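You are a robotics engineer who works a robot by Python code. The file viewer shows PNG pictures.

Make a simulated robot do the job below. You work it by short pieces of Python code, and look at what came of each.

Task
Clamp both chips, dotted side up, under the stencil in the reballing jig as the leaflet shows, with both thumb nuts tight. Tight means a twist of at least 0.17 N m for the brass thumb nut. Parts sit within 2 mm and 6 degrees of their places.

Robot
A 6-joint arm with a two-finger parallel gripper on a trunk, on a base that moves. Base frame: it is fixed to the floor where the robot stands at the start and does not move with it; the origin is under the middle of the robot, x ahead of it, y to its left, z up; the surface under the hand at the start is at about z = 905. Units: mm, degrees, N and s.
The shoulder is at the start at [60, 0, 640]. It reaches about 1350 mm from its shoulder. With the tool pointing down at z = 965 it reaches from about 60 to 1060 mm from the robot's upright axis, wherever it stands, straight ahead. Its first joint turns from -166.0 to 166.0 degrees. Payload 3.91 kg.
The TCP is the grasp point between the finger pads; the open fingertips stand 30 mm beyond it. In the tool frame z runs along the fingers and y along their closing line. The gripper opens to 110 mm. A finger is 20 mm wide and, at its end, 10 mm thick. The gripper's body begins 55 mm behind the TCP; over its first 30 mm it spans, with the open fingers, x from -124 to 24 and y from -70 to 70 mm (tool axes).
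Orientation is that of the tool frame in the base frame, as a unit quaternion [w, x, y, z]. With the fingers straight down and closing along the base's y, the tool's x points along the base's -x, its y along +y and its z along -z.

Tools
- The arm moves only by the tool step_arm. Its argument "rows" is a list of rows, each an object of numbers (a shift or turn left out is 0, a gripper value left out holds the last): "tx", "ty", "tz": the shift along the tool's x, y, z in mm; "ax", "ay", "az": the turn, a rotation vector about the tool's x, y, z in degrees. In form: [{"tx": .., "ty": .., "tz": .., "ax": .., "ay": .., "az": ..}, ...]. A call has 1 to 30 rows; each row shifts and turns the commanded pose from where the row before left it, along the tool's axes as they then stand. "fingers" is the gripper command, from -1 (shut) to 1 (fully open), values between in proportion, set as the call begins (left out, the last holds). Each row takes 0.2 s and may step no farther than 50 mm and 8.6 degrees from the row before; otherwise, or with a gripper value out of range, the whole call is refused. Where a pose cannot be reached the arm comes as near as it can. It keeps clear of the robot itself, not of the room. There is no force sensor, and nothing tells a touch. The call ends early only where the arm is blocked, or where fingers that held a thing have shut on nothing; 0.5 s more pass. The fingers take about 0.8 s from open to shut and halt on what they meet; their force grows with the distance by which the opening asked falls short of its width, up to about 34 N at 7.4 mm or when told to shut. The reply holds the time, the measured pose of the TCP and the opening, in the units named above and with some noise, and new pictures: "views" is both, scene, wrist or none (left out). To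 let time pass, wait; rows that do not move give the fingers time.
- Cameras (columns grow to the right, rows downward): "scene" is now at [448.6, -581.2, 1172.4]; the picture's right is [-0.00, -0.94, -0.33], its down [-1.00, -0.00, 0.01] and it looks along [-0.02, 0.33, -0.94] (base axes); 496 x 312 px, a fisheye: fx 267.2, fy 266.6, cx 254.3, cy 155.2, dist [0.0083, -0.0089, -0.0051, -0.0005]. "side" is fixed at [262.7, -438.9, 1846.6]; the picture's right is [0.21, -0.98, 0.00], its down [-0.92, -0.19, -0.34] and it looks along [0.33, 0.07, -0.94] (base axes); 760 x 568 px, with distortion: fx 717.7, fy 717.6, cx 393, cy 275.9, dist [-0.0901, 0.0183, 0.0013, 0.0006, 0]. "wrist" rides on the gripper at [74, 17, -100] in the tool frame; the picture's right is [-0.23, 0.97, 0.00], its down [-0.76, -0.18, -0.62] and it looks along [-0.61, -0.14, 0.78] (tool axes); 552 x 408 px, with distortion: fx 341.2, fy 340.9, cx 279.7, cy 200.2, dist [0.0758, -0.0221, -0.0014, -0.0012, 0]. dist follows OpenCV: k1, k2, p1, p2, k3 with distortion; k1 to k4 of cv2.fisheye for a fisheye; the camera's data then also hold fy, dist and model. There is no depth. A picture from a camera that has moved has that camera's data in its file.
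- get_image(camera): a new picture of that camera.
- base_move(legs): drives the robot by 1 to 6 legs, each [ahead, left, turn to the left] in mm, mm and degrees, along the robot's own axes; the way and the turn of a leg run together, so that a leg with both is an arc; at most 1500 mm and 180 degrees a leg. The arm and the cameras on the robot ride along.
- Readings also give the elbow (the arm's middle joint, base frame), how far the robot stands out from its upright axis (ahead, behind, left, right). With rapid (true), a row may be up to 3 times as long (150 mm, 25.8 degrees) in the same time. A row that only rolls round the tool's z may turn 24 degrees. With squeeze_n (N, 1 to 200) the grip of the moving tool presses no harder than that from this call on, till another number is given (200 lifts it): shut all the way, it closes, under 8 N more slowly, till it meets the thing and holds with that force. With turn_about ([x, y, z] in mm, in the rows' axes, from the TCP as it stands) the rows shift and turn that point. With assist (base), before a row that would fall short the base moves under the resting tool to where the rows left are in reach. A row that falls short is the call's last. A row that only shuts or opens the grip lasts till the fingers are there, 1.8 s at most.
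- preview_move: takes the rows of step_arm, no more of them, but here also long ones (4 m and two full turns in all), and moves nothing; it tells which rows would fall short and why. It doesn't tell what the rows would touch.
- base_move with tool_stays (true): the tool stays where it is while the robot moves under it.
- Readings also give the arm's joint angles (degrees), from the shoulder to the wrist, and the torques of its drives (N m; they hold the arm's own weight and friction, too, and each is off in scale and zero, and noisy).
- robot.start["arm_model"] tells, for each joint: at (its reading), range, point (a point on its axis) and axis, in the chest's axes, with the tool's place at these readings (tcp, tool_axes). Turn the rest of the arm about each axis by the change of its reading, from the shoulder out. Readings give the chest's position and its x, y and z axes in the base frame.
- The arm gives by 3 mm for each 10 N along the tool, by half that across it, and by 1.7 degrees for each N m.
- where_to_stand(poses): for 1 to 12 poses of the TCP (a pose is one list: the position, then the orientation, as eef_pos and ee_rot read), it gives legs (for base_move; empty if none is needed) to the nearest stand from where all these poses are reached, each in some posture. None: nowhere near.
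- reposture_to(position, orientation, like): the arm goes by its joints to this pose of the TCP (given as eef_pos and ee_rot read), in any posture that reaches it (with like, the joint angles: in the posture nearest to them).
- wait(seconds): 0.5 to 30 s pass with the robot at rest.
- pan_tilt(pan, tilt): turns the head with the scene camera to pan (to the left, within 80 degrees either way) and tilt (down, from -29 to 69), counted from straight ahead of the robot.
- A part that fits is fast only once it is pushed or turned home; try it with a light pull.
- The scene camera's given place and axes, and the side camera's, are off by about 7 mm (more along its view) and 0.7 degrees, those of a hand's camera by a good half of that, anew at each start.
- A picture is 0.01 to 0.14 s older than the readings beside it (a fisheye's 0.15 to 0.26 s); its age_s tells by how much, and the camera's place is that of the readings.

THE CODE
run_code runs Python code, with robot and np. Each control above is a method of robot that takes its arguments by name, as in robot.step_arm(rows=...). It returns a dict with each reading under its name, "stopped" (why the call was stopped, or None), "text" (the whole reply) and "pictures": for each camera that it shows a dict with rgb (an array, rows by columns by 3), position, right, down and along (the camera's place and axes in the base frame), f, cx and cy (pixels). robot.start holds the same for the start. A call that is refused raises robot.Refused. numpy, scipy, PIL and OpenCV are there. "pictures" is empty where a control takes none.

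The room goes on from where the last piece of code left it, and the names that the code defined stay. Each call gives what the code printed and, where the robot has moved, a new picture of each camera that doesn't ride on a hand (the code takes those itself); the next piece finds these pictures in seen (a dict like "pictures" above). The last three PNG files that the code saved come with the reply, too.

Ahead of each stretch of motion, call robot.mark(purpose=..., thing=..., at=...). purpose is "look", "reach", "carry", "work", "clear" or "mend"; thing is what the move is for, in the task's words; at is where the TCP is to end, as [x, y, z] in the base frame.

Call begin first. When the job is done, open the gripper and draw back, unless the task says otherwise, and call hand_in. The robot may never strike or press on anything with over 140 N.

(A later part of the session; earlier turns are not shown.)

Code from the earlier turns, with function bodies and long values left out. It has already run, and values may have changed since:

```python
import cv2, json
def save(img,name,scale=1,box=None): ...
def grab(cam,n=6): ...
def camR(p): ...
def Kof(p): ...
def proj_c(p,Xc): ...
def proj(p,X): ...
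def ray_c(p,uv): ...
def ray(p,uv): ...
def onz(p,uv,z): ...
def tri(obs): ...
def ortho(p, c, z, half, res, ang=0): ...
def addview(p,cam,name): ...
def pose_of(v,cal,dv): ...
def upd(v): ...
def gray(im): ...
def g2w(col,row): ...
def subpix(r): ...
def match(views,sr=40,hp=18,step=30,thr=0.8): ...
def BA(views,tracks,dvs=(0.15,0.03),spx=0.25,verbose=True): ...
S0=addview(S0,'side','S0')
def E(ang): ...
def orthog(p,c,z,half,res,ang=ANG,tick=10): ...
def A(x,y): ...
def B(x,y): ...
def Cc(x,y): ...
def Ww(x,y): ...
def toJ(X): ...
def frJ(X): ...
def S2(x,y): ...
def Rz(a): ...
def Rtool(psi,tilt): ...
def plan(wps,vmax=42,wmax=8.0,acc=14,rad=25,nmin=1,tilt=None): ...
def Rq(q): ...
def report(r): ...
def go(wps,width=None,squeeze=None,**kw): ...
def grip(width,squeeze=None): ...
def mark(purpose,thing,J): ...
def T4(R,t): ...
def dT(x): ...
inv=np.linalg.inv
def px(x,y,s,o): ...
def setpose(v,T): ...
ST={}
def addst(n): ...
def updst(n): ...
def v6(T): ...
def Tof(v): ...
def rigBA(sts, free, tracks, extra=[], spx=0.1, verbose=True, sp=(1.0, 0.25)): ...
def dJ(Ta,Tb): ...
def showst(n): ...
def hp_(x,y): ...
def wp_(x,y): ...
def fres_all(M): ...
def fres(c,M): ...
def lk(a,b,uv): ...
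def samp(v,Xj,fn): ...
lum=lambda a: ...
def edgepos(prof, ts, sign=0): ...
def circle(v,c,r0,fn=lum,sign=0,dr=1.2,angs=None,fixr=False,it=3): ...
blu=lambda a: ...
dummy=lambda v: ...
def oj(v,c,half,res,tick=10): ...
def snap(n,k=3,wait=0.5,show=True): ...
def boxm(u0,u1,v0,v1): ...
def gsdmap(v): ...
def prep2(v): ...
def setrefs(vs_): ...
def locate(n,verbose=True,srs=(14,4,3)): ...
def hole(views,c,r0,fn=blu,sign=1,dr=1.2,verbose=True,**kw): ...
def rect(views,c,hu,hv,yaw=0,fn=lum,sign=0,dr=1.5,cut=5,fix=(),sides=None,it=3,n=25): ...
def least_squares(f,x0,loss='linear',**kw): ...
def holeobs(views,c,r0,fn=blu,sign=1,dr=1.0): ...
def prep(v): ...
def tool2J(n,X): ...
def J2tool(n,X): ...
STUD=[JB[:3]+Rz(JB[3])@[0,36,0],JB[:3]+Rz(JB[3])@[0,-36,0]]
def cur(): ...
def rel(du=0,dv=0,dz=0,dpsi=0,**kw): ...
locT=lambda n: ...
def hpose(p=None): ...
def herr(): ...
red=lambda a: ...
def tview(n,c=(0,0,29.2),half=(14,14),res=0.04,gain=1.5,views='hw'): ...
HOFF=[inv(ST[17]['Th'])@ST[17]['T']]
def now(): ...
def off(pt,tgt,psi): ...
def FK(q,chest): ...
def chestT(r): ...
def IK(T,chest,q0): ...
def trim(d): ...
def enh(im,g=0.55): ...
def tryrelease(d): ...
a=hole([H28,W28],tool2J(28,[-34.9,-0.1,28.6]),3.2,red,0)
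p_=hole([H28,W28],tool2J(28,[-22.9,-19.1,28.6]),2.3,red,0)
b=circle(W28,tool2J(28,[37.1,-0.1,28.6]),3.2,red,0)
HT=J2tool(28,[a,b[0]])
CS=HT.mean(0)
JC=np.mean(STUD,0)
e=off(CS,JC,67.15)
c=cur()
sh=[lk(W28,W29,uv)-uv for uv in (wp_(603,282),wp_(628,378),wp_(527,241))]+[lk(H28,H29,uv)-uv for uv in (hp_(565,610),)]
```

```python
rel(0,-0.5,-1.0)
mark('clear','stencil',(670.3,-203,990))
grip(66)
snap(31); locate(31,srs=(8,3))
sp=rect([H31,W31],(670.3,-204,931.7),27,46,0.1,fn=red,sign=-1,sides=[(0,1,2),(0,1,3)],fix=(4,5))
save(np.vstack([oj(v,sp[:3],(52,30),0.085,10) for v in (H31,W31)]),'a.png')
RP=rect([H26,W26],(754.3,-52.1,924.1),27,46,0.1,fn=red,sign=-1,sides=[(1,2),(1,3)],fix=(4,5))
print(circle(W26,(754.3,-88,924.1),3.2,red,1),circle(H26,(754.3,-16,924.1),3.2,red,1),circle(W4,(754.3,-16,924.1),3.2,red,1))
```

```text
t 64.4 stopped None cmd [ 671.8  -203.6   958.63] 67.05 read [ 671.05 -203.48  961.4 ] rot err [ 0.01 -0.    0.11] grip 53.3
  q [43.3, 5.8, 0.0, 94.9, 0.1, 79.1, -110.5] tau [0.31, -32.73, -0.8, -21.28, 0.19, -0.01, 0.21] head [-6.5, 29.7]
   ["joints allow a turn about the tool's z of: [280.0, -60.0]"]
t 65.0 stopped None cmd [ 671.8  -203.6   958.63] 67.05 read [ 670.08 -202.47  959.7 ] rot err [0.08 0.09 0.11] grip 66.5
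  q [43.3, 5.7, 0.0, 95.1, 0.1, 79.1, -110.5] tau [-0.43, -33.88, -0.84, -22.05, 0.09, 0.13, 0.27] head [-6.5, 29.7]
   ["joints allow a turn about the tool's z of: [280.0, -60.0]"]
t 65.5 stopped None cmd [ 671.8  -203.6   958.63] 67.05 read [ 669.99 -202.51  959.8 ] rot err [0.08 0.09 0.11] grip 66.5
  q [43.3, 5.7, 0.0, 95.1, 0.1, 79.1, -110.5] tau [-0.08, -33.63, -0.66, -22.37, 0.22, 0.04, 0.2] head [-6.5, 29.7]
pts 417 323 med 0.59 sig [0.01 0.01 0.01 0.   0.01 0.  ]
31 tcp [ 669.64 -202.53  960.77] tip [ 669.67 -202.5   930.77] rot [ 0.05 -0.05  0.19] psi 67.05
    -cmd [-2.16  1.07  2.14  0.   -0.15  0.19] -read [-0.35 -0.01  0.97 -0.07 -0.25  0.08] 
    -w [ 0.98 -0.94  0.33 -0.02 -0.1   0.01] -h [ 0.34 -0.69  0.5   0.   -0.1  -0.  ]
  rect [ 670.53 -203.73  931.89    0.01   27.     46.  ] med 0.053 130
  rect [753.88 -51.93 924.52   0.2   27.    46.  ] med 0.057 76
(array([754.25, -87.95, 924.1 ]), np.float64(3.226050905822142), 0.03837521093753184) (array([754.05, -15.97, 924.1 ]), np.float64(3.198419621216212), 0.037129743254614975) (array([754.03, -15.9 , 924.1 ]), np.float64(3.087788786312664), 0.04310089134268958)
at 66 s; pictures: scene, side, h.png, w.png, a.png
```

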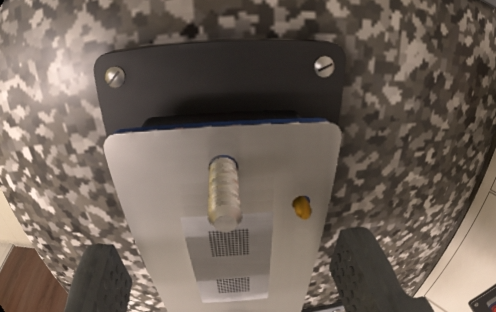

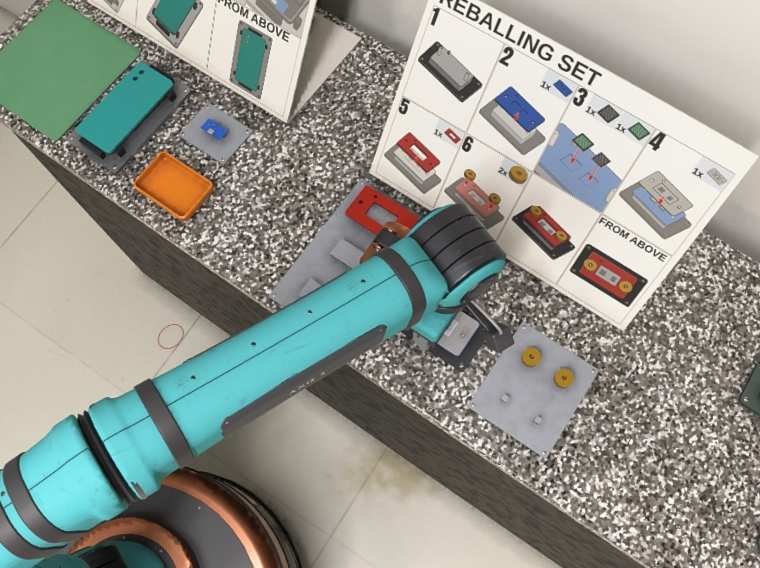

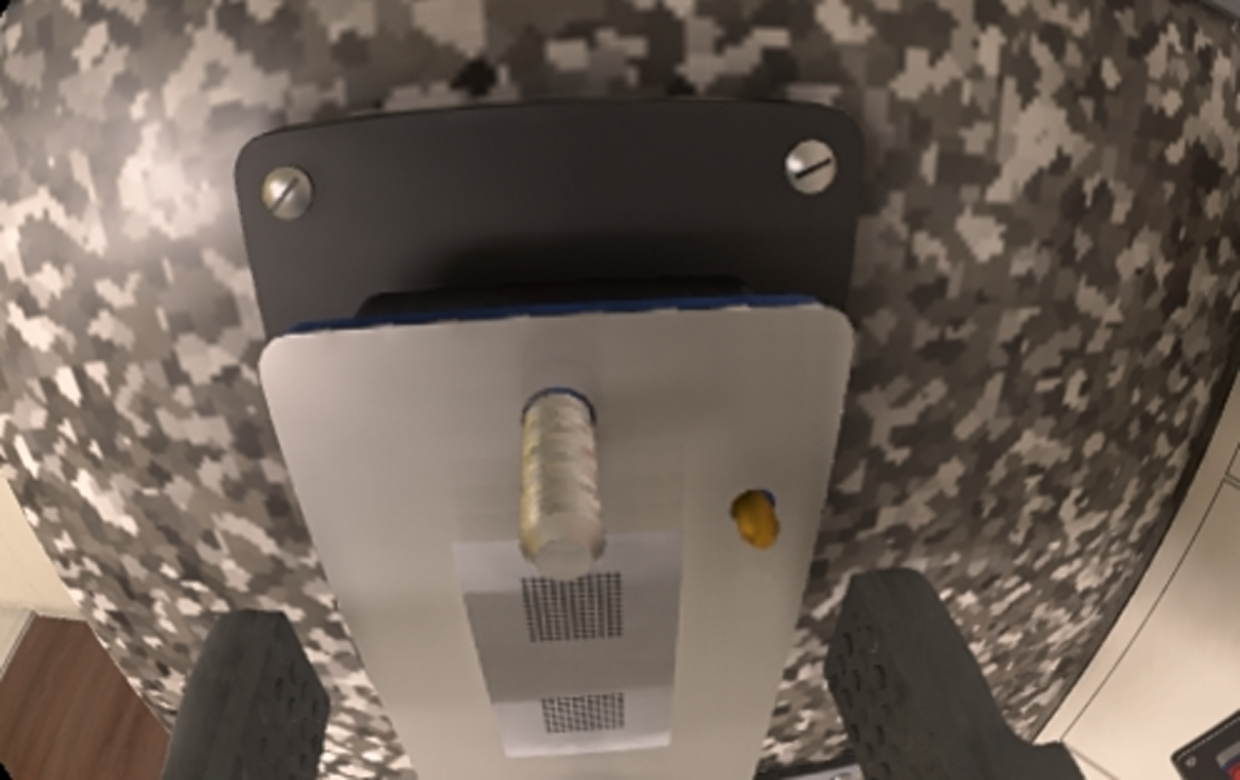

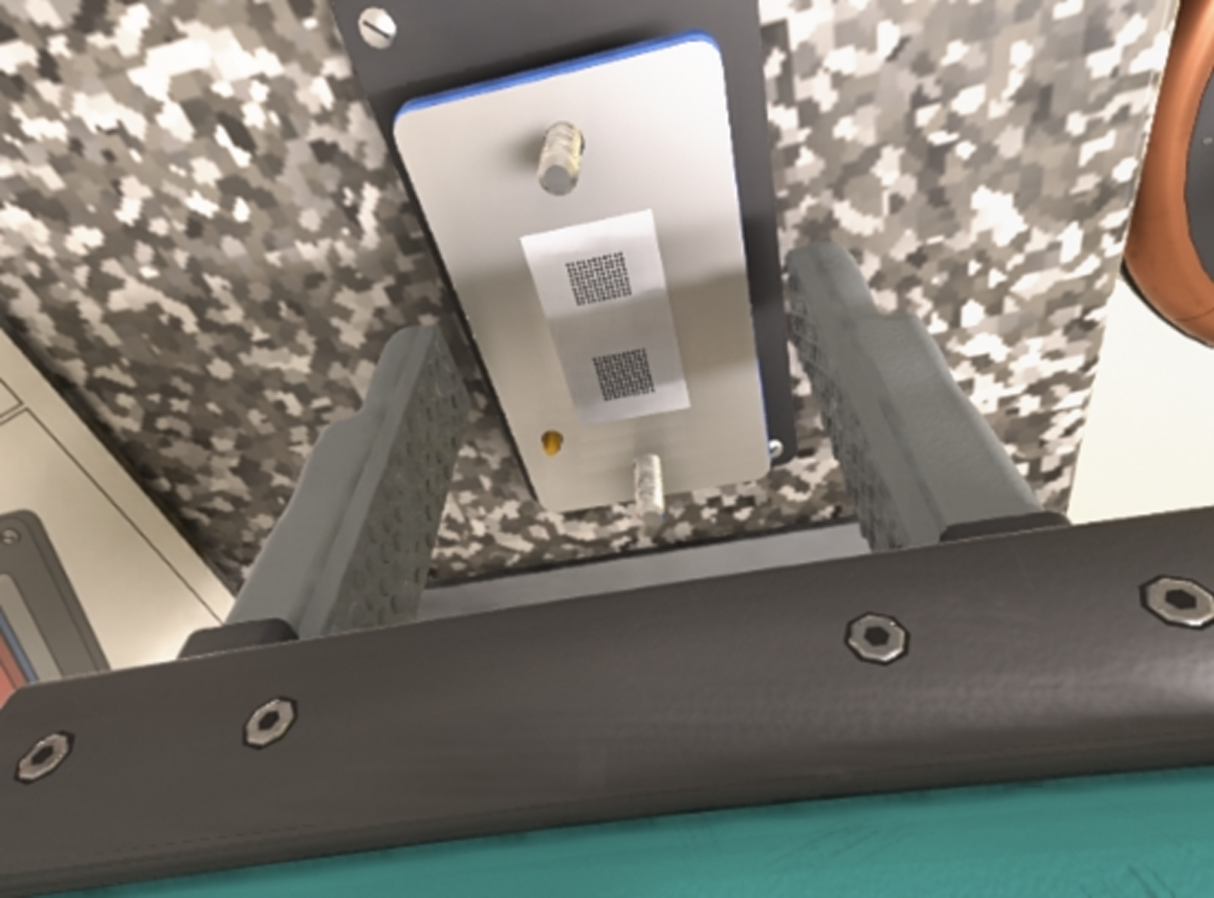

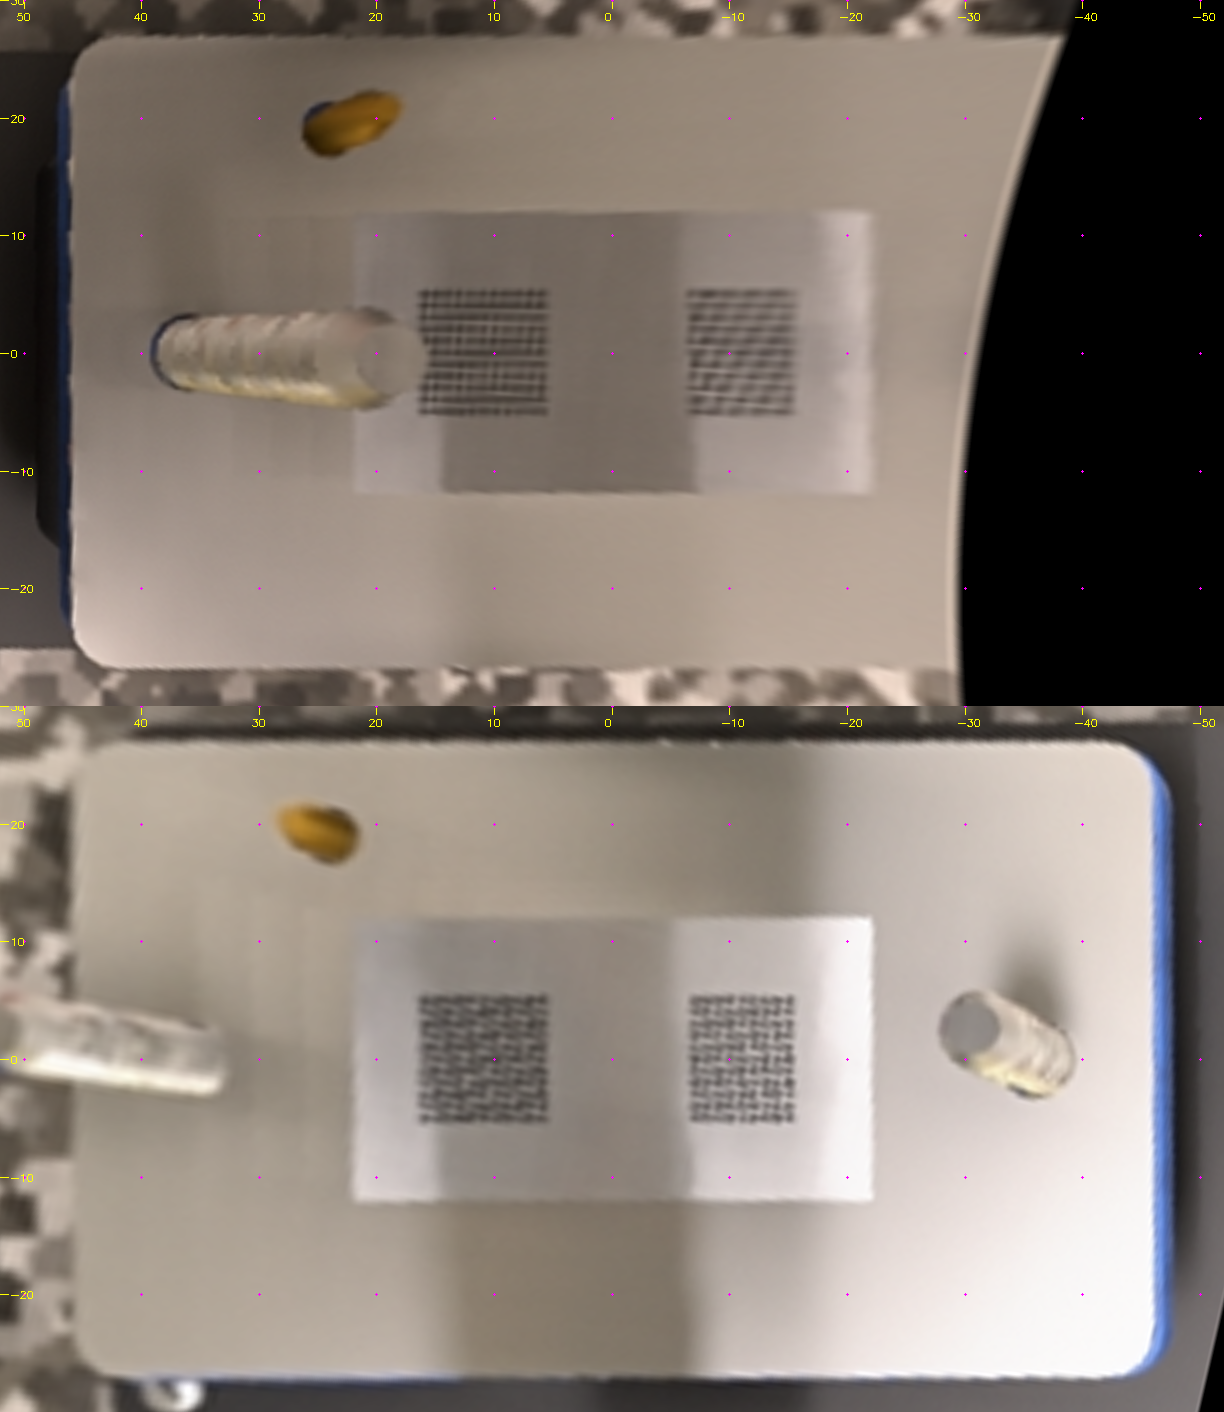

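```python
print('leaflet foot',toJ(onz(S0,S2(738,345),908)[0]),toJ(tri([(W26,wp_(241,550)),(S0,S2(738,345))])[0]))
mark('reach','red frame',(754.15,-52,949.5))
go([(671.8,-203.6,996,67.05),(756,-52.4,990,67.05),(756,-52.4,947.6,67.05)],rad=28,acc=9,vmax=36)
snap(32); locate(32)
print(dJ(now(),ST[32]['T']), J2tool(32,[754.15,-51.96,924.1]))
```

```text
leaflet foot [805.61   6.82 908.  ] [803.55   5.61 912.27]
t 68.1 stopped None cmd [756.  -52.4 947.6] 67.05 read [752.35 -50.77 950.2 ] rot err [ 0.11 -0.07  0.11] grip 66.5
  q [29.2, 10.3, 0.0, 90.5, 0.1, 79.1, -96.4] tau [0.22, -38.91, -0.61, -21.9, 0.18, 0.0, 0.17] head [-6.5, 29.7]
   ["joints allow a turn about the tool's z of: [260.0, -70.0]"]
t 68.6 stopped None cmd [756.  -52.4 947.6] 67.05 read [752.69 -50.3  949.7 ] rot err [0.08 0.09 0.11] grip 66.5
  q [29.1, 10.3, 0.0, 90.5, 0.1, 79.0, -96.4] tau [0.05, -38.9, -0.4, -22.71, 0.16, 0.05, 0.24] head [-6.5, 29.7]
pts 2 104 med 0.33 sig [0.14 0.11 0.23 0.04 0.16 0.05]
32 tcp [753.34 -50.97 949.44] tip [753.38 -50.87 919.44] rot [ 0.19 -0.07  0.17] psi 67.05
    -cmd [-2.66  1.43  1.84  0.14 -0.17  0.17] -read [ 0.65 -0.67 -0.26  0.07 -0.26  0.06] 
    -w [ 0.67  0.38  0.24  0.19  0.08 -0.03] -h [ 0.47 -0.84  0.17  0.14 -0.12 -0.02]
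[-0.24  0.15  0.33 -0.14  0.01  0.01] [ 1.07 -0.78 25.34]
at 69 s; pictures: scene, side, h.png, w.png
```

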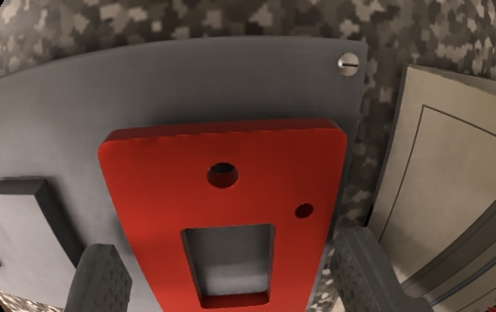

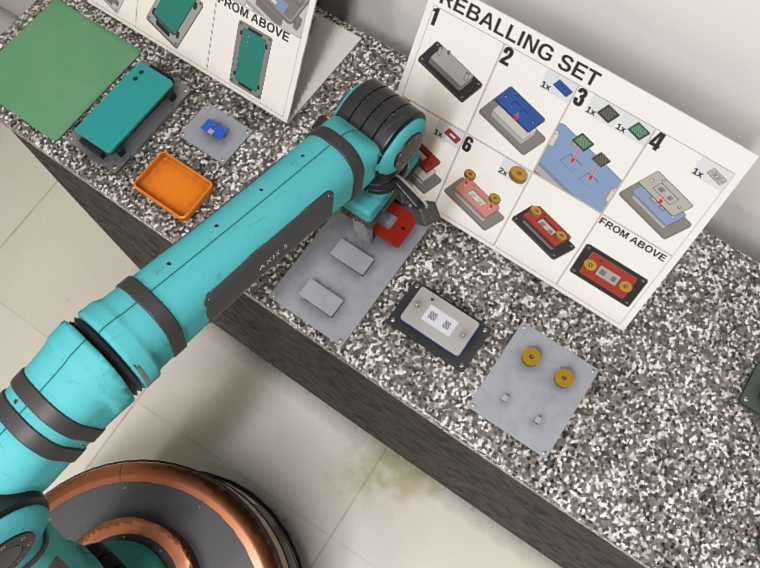

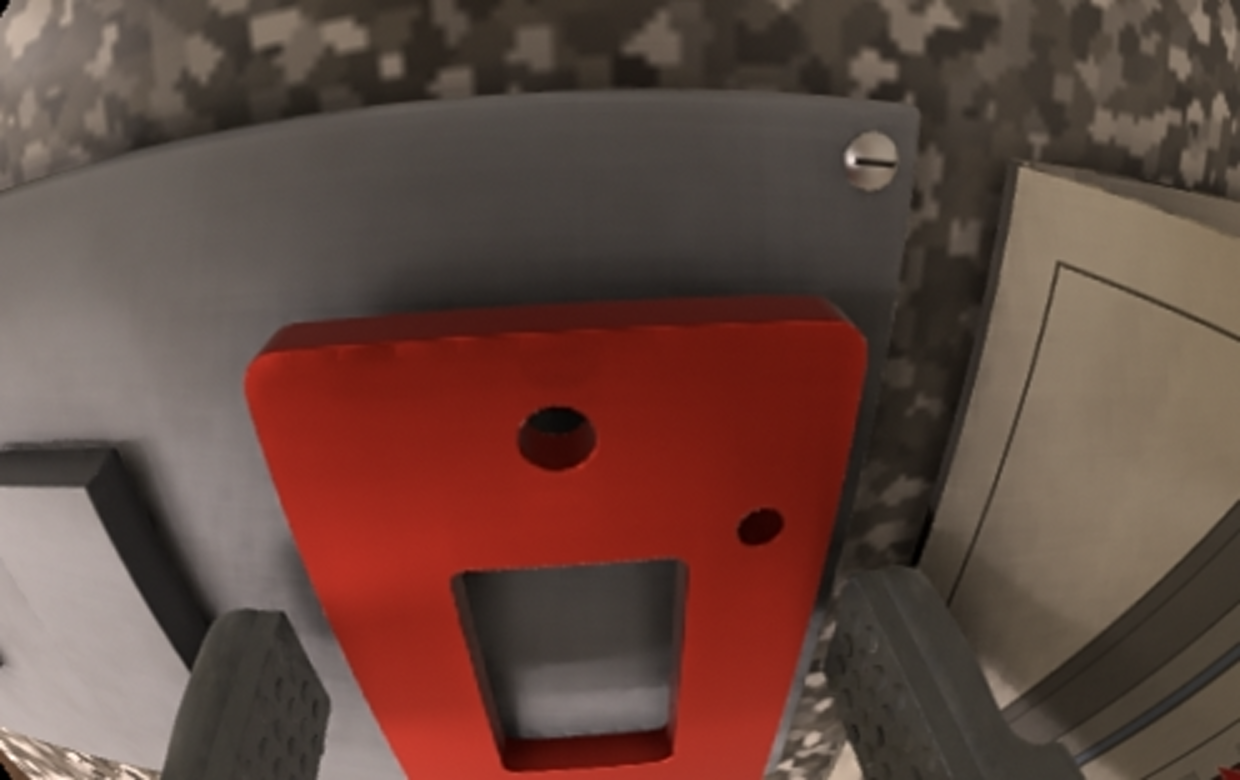

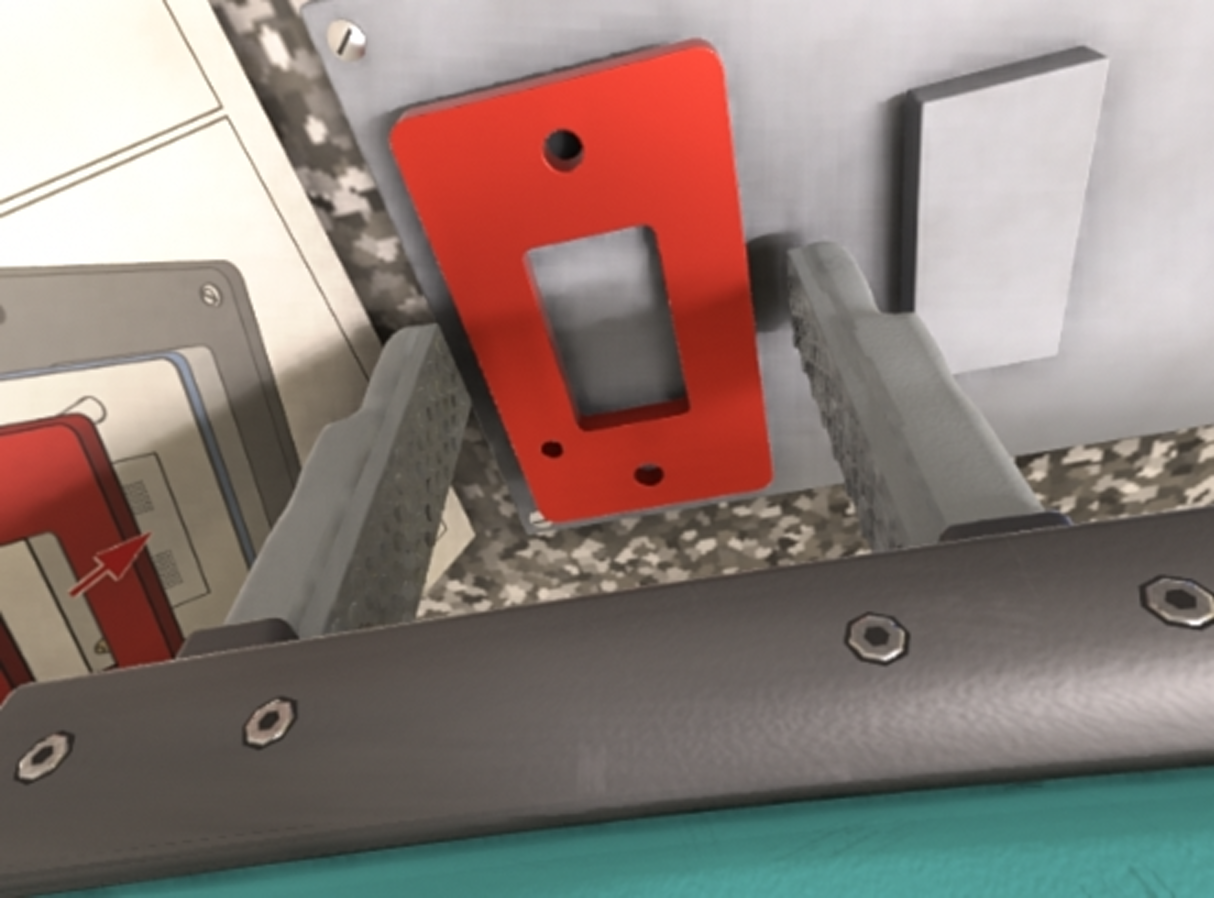

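```python
r=grip(0,squeeze=22)
if 52<r['grip_width']<54.5:
    mark('carry','red frame',(670.5,-203,963.5))
    go([(755.5,-53,1002,67.05),(672.3,-203.4,1002,67.0),(672.3,-203.4,981.7,67.0)],rad=32,vmax=36,acc=9)
snap(33); locate(33); HOFF[0]=inv(ST[33]['Th'])@ST[33]['T']
rg=lambda a:a[...,0]-a[...,1]
a=hole([H33,W33],tool2J(33,[-34.9,-0.1,25.6]),3.2,red,1)
p_=hole([H33,W33],tool2J(33,[-22.9,-19.1,25.6]),2.3,red,1)
b=circle(W33,tool2J(33,[37.1,-0.1,J2tool(33,a)[2]]),3.2,red,1); print(b)
HT=J2tool(33,[a,b[0]]); print(HT,J2tool(33,p_),np.linalg.norm(a-b[0])); print(tool2J(33,HT)-STUD)
```

```text
t 69.7 stopped None cmd [756.  -52.4 947.6] 67.05 read [752.36 -50.55 950.3 ] rot err [0.08 0.09 0.11] grip 53.4
  q [29.2, 10.3, 0.0, 90.4, 0.1, 79.2, -96.4] tau [0.64, -37.04, -0.57, -21.73, 0.11, 0.1, 0.18] head [-6.5, 29.7]
   ["joints allow a turn about the tool's z of: [260.0, -70.0]"]
t 72.1 stopped None cmd [ 672.3 -203.4  981.7] 67.0 read [ 670.29 -205.53  983.7 ] rot err [0.14 0.19 0.16] grip 53.4
  q [43.5, 5.7, 0.0, 92.6, 0.1, 81.8, -110.7] tau [0.01, -34.62, -0.5, -22.52, 0.08, 0.04, 0.23] head [-6.5, 29.7]
   ["joints allow a turn about the tool's z of: [280.0, -60.0]"]
t 72.6 stopped None cmd [ 672.3 -203.4  981.7] 67.0 read [ 670.29 -205.53  983.8 ] rot err [0.14 0.19 0.16] grip 53.4
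  q [43.5, 5.7, 0.0, 92.6, 0.1, 81.8, -110.7] tau [-0.43, -34.27, -0.25, -23.13, 0.17, 0.05, 0.23] head [-6.5, 29.7]
pts 419 355 med 0.34 sig [0.01 0.01 0.01 0.01 0.01 0.  ]
33 tcp [ 669.62 -205.1   984.71] tip [ 669.57 -205.04  954.71] rot [0.11 0.1  0.23] psi 67.0
    -cmd [-2.68 -1.7   3.01  0.06 -0.    0.23] -read [-0.67  0.44  0.91 -0.08 -0.19  0.07] 
    -w [ 0.53 -1.14  0.12 -0.03 -0.05 -0.1 ] -h [ 0.26 -0.64  0.47 -0.   -0.1  -0.  ]
  hole [ 669.42 -169.58  958.65] [(3.29, 0.033), (2.96, 0.091)] [array([-0.6, -0. ]), array([-0.3,  0. ])]
  hole [ 688.61 -181.64  958.42] [(2.35, 0.053), (2.28, 0.048)] [array([-0.1, -0. ]), array([-0.1,  0. ])]
(array([ 669.68, -241.65,  958.51]), np.float64(3.348354739083019), 0.10407406124382965)
[[-35.47   0.02  26.13]
 [ 36.61   0.04  26.13]] [-23.33 -19.13  26.3 ] 72.0734737262802
[[-1.01 -1.4  31.57]
 [-0.9  -1.48 31.43]]
at 73 s; pictures: scene, side, h.png, w.png
```

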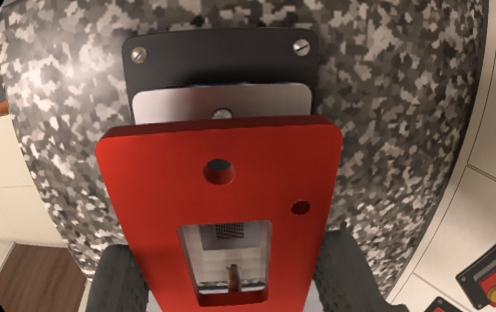

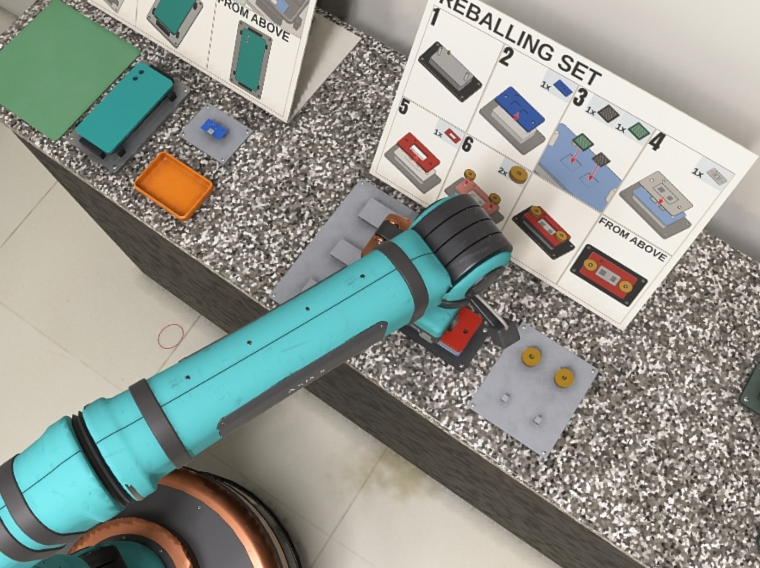

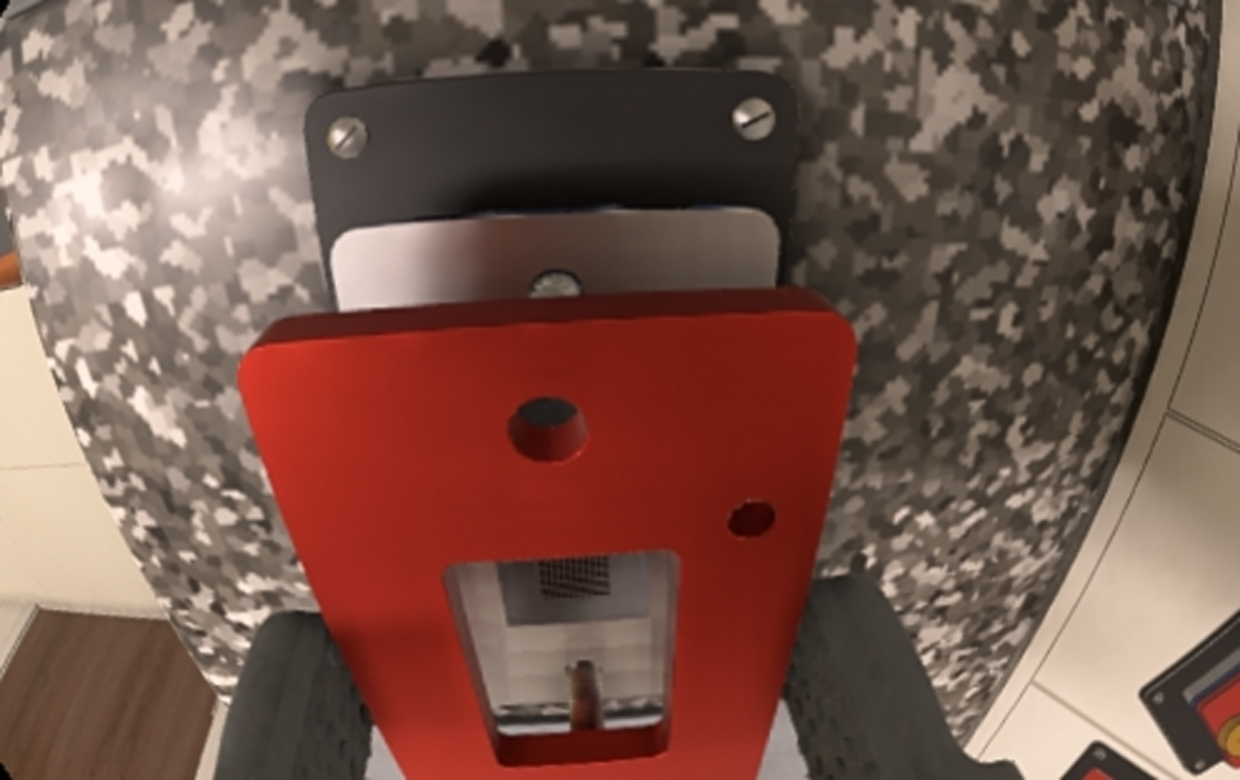

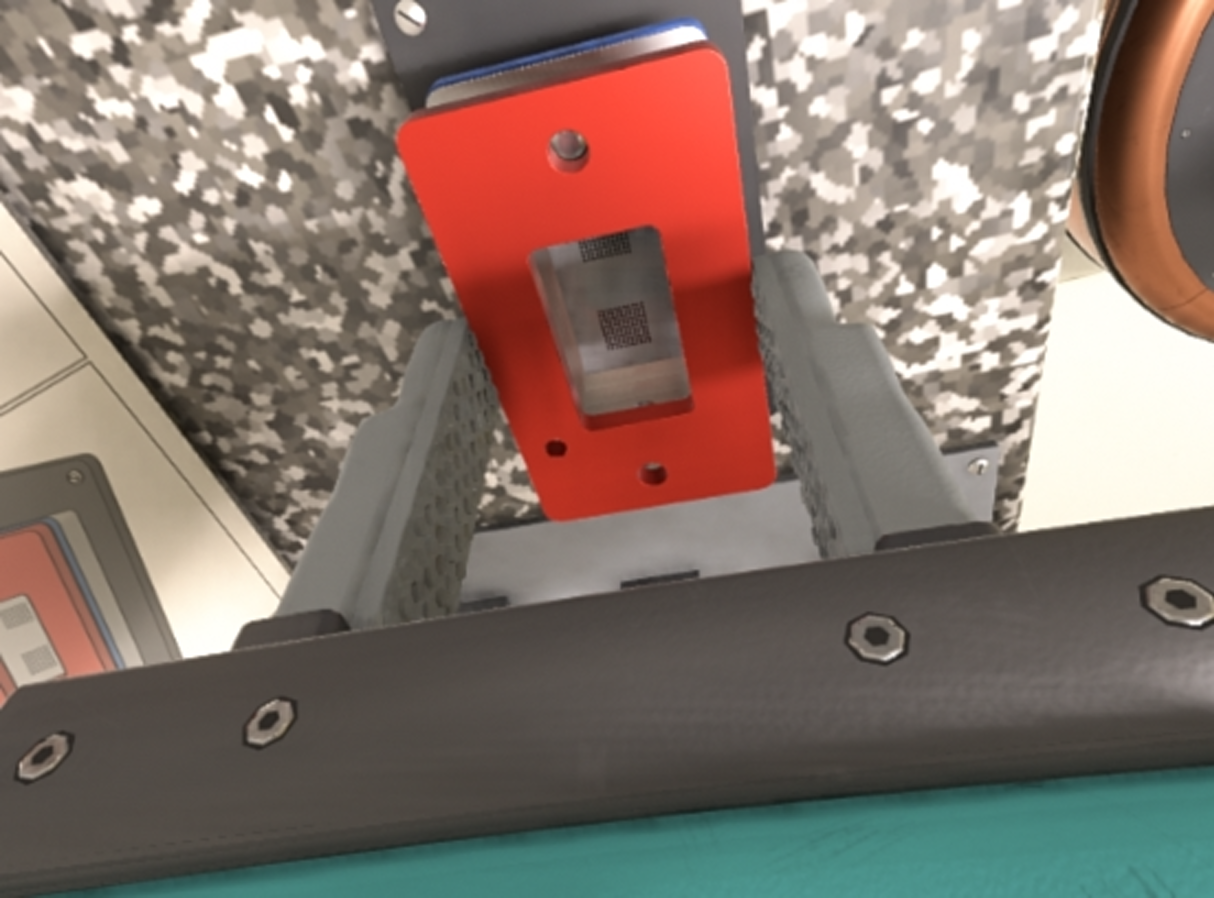

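```python
CS=HT.mean(0)
trim([0.5,0.55,-2.2]); e=off(CS,JC,67.12); print(e)
if np.hypot(*e[:2])>0.7:
    trim([-0.8*e[0],-0.8*e[1],min(0,-(e[2]-28.5))]); e=off(CS,JC,67.12); print(e)
if np.hypot(*e[:2])<=0.7:
    c=cur(); d=-0.6*e[:2]
    go([c+[d[0],d[1],-1,0],c+[d[0],d[1],-(e[2]-24.5),0]],vmax=2,acc=2,rad=1)
    e=off(CS,JC,67.12); print(e)
    if e[2]<26.3 and np.hypot(*e[:2])<0.85:
        rel(-0.5*e[0],-0.5*e[1],-(min(e[2],25)-11.0),vmax=4,acc=2); print(off(CS,JC,67.12))
snap(34); locate(34,srs=(8,3)); print(tool2J(34,HT)-STUD)
```

```text
step [ 0.5   0.55 -2.2 ] t 73.3 None tau [-0.73, -35.0, -0.54, -23.5, 0.21, 0.1, 0.25] err [-1.93 -1.61  2.61]
[ 0.3  -0.8  28.9   0.11]
step [-0.24  0.64 -0.4 ] t 74.0 None tau [0.03, -34.3, -0.69, -22.67, 0.22, 0.03, 0.19] err [-1.4  -1.37  2.7 ]
[ 0.59  0.08 28.6   0.11]
t 75.0 stopped None cmd [ 672.21 -202.26  975.01] 67.0 read [ 671.35 -204.44  977.6 ] rot err [-0.02  0.15  0.16] grip 53.4
  q [43.2, 5.7, 0.0, 93.2, 0.0, 81.0, -110.5] tau [-1.64, -33.24, -0.3, -22.26, 0.44, 0.07, 0.24] head [-6.5, 29.7]
   ["joints allow a turn about the tool's z of: [280.0, -60.0]"]
[ 0.31  0.61 24.81  0.1 ]
t 76.4 stopped None cmd [ 672.06 -202.56  961.19] 67.0 read [ 669.76 -204.02  963.5 ] rot err [ 0.2  -0.13  0.16] grip 53.4
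  q [43.4, 5.7, 0.0, 94.8, 0.2, 79.4, -110.6] tau [-0.07, -34.69, -0.66, -20.85, -0.03, 0.7, 0.18] head [-6.5, 29.7]
   ["joints allow a turn about the tool's z of: [280.0, -60.0]"]
[-0.6   0.36 10.61 -0.  ]
t 76.9 stopped None cmd [ 672.06 -202.56  961.19] 67.0 read [ 669.72 -203.93  963.5 ] rot err [ 0.11 -0.07  0.16] grip 53.4
  q [43.3, 5.7, 0.0, 94.8, 0.1, 79.3, -110.5] tau [-0.01, -34.19, -0.6, -20.51, 0.07, 0.87, 0.15] head [-6.5, 29.7]
pts 453 353 med 0.53 sig [0.01 0.01 0.01 0.   0.01 0.  ]
34 tcp [ 669.88 -203.27  963.81] tip [ 669.96 -203.23  933.81] rot [ 0.08 -0.15  0.11] psi 67.0
    -cmd [-2.18 -0.71  2.62  0.03 -0.25  0.11] -read [ 0.16  0.66  0.31 -0.07 -0.19 -0.05] 
    -w [ 0.34 -0.2  -0.57 -0.08 -0.1  -0.  ] -h [ 0.29 -0.65  0.49  0.   -0.11 -0.01]
[[-0.57  0.41 10.66]
 [-0.61  0.33 10.55]]
at 77 s; pictures: scene, side, h.png, w.png
```

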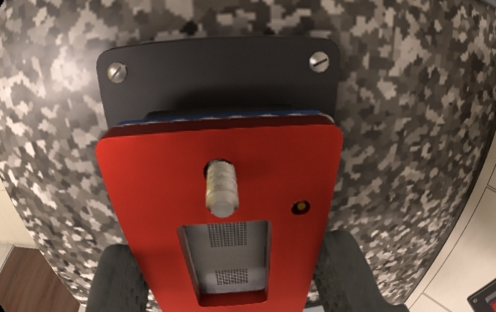

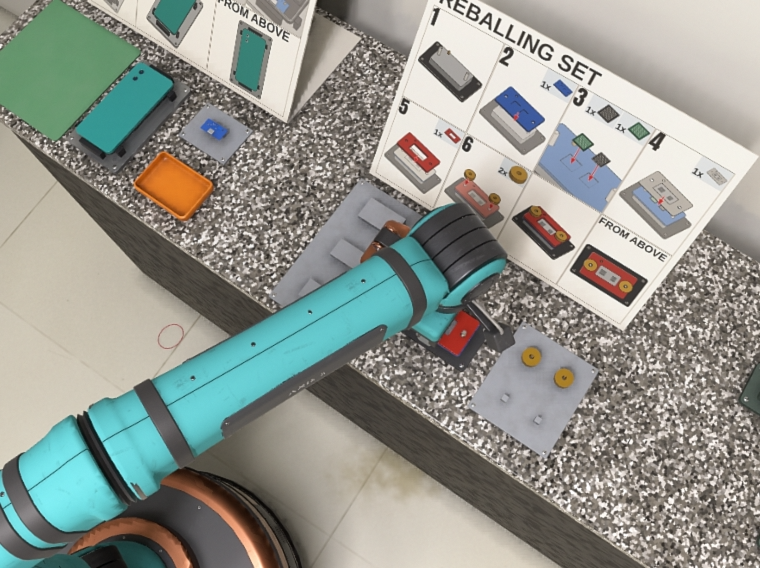

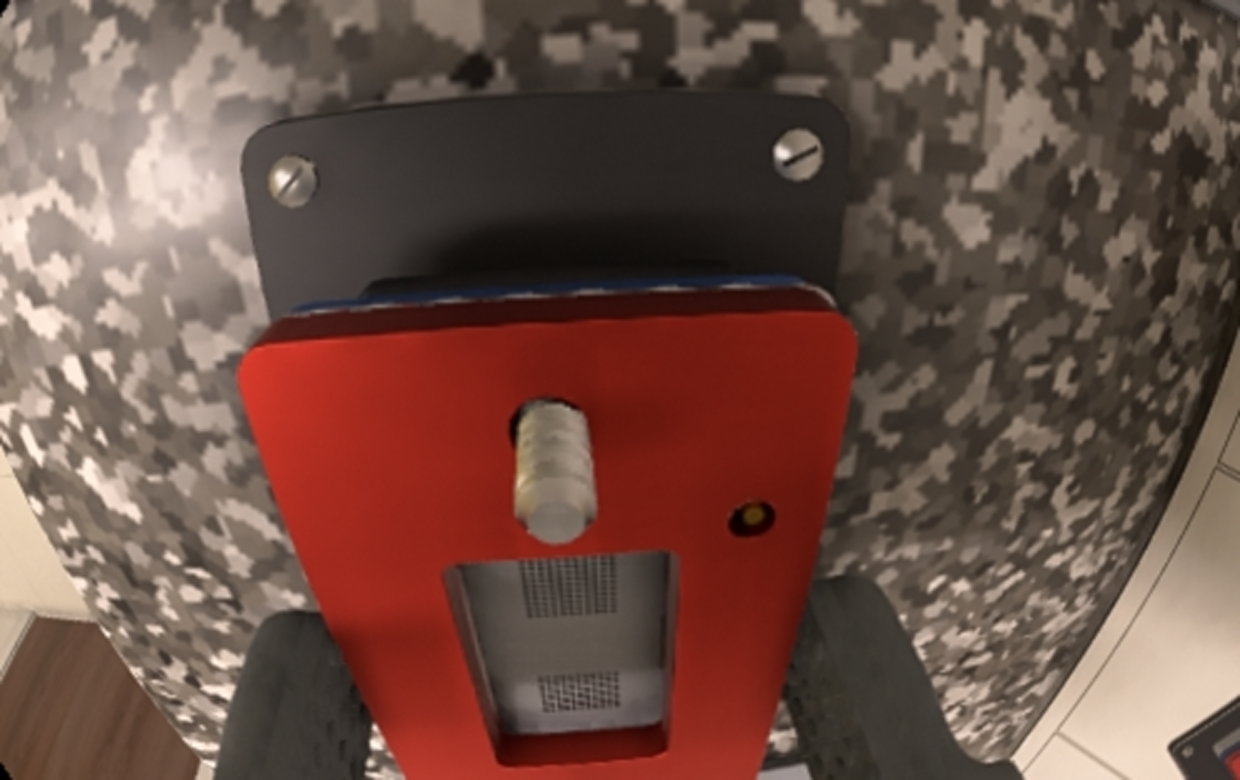

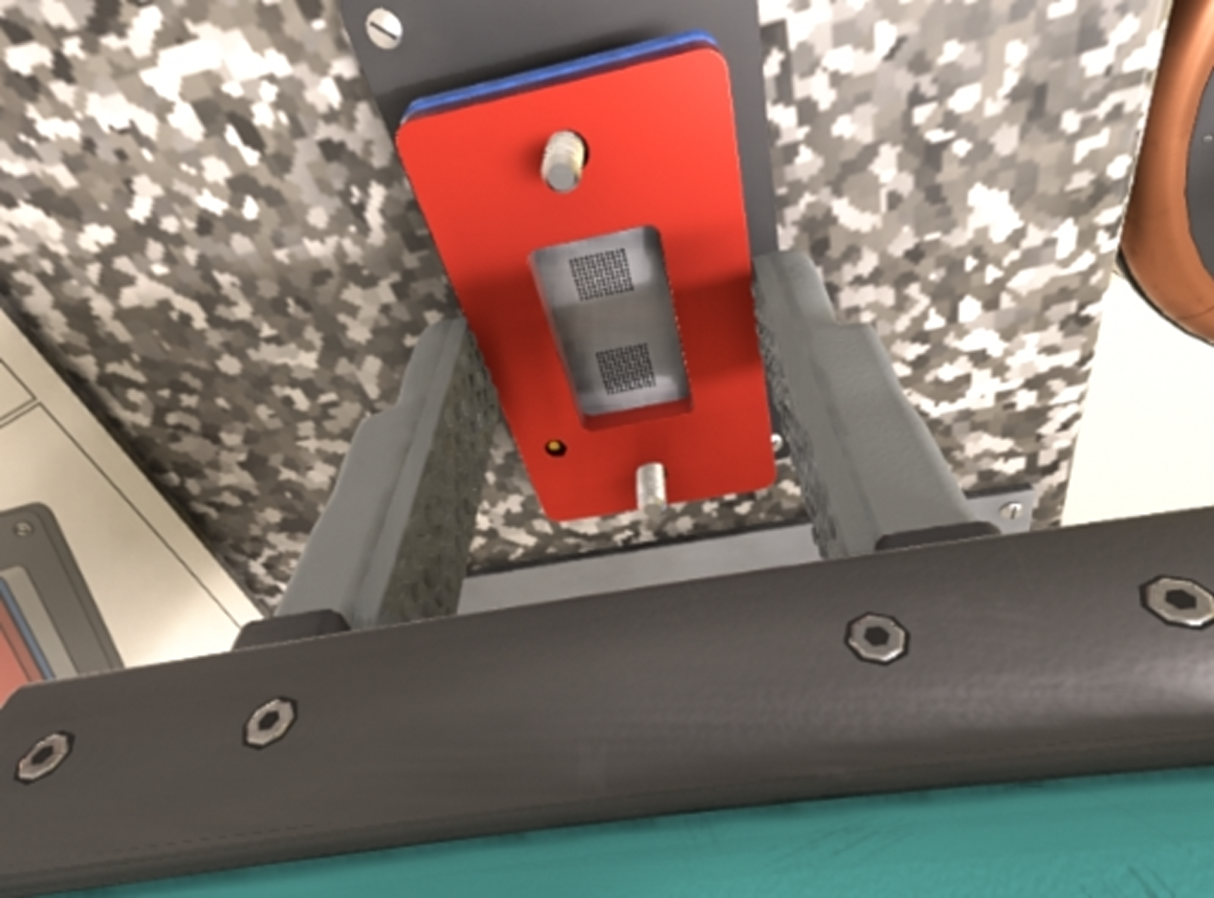

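```python
mark('clear','red frame',(670,-203,995))
grip(62)
snap(35,show=False); locate(35,srs=(8,3))
rp=rect([H35,W35],(670,-203.8,937.7),27,46,0.1,fn=rg,sign=-1,sides=[(0,1),(0,1)],fix=(1,4,5))
def poly(v,c,angs=np.arange(0,360,2.)):
    th=np.radians(angs); D=np.c_[np.cos(th),np.sin(th),0*th]; ts=np.linspace(11.5,14.2,55)
    e,st=edgepos(samp(v,np.array(c)+D[:,None,:]*ts[None,:,None],lambda a:a[...,0]-a[...,2]),ts,-1)
    P=D[:,:2]*e[:,None]
    def f(x):
        Q=P-x[:2]; a=np.degrees(np.arctan2(Q[:,1],Q[:,0])); da=np.radians((a-x[3]+15)%30-15); return (np.linalg.norm(Q,axis=1)*np.cos(da)-x[2])/0.05
    best=min((least_squares(f,[0,0,12.6,a0],loss='cauchy') for a0 in (0,7.5,15,22.5)),key=lambda s:np.median(np.abs(s.fun)))
    print(v['name'],'centre',np.array(c[:2])+best.x[:2],'apothem',round(best.x[2],2),'flat normal',round(best.x[3]%30,2),'res',round(np.median(np.abs(best.fun))*.05,3)); return best.x
for v in (H13,H14,W21): poly(v,(700.9,-329.1,922.1))
for v in (W13,W14,W21): poly(v,(701,-379.1,922.1))
save(np.hstack([oj(H14,(700.9,-329.1,922.1),(28,28),0.08,10),oj(W21,(701,-379.1,922.1),(28,28),0.08,10)]),'a.png')
im=cv2.resize(H21['rgb'][120:312,330:496],None,fx=6,fy=6,interpolation=cv2.INTER_CUBIC)
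for z,col in ((922.1,(0,255,0)),(912.1,(0,255,255)),(909.1,(255,0,255))):
    for c in ((700.9,-329.1),(701,-379.1)):
        th=np.radians(np.arange(0,360,8)); uv=proj(H21,frJ(np.c_[c[0]+12.8*np.cos(th),c[1]+12.8*np.sin(th),z+0*th]))
        for q in (uv-[330,120]+.5)*6: cv2.circle(im,tuple(int(x) for x in q),1,col,-1)
save(im,'b.png')
```

```text
t 77.5 stopped None cmd [ 672.06 -202.56  961.19] 67.0 read [ 670.48 -203.93  962.3 ] rot err [ 0.11 -0.07  0.16] grip 62.1
  q [43.4, 5.7, 0.0, 94.9, 0.2, 79.3, -110.6] tau [-0.69, -33.53, -0.34, -22.71, 0.07, 0.05, 0.21] head [-6.5, 29.7]
   ["joints allow a turn about the tool's z of: [280.0, -60.0]"]
t 78.0 stopped None cmd [ 672.06 -202.56  961.19] 67.0 read [ 670.61 -203.99  962.4 ] rot err [ 0.11 -0.07  0.16] grip 62.1
  q [43.4, 5.7, 0.0, 94.8, 0.1, 79.4, -110.6] tau [-0.53, -33.08, -0.38, -22.32, 0.17, 0.06, 0.18] head [-6.5, 29.7]
pts 402 325 med 0.51 sig [0.01 0.01 0.01 0.   0.01 0.  ]
35 tcp [ 669.08 -203.73  963.25] tip [ 669.11 -203.67  933.25] rot [ 0.12 -0.07  0.12] psi 67.0
    -cmd [-2.98 -1.17  2.06  0.07 -0.17  0.12] -read [-1.54  0.25  0.85 -0.04 -0.1  -0.04] 
    -w [-0.3  -0.84  0.39  0.04 -0.04 -0.07] -h [ 0.32 -0.68  0.45  0.   -0.1  -0.01]
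  rect [ 670.11 -203.8   937.47    0.     27.     46.  ] med 0.043 90
H13 centre [ 700.87 -329.22] apothem 12.16 flat normal 15.11 res 0.014
H14 centre [ 700.91 -329.22] apothem 12.16 flat normal 15.12 res 0.016
W21 centre [ 700.78 -329.02] apothem 12.18 flat normal 15.35 res 0.037
W13 centre [ 700.9  -379.04] apothem 12.16 flat normal 15.18 res 0.019
W14 centre [ 700.91 -379.06] apothem 12.16 flat normal 15.24 res 0.02
W21 centre [ 700.88 -378.96] apothem 12.16 flat normal 15.11 res 0.021
at 78 s; pictures: scene, side, a.png, b.png
```

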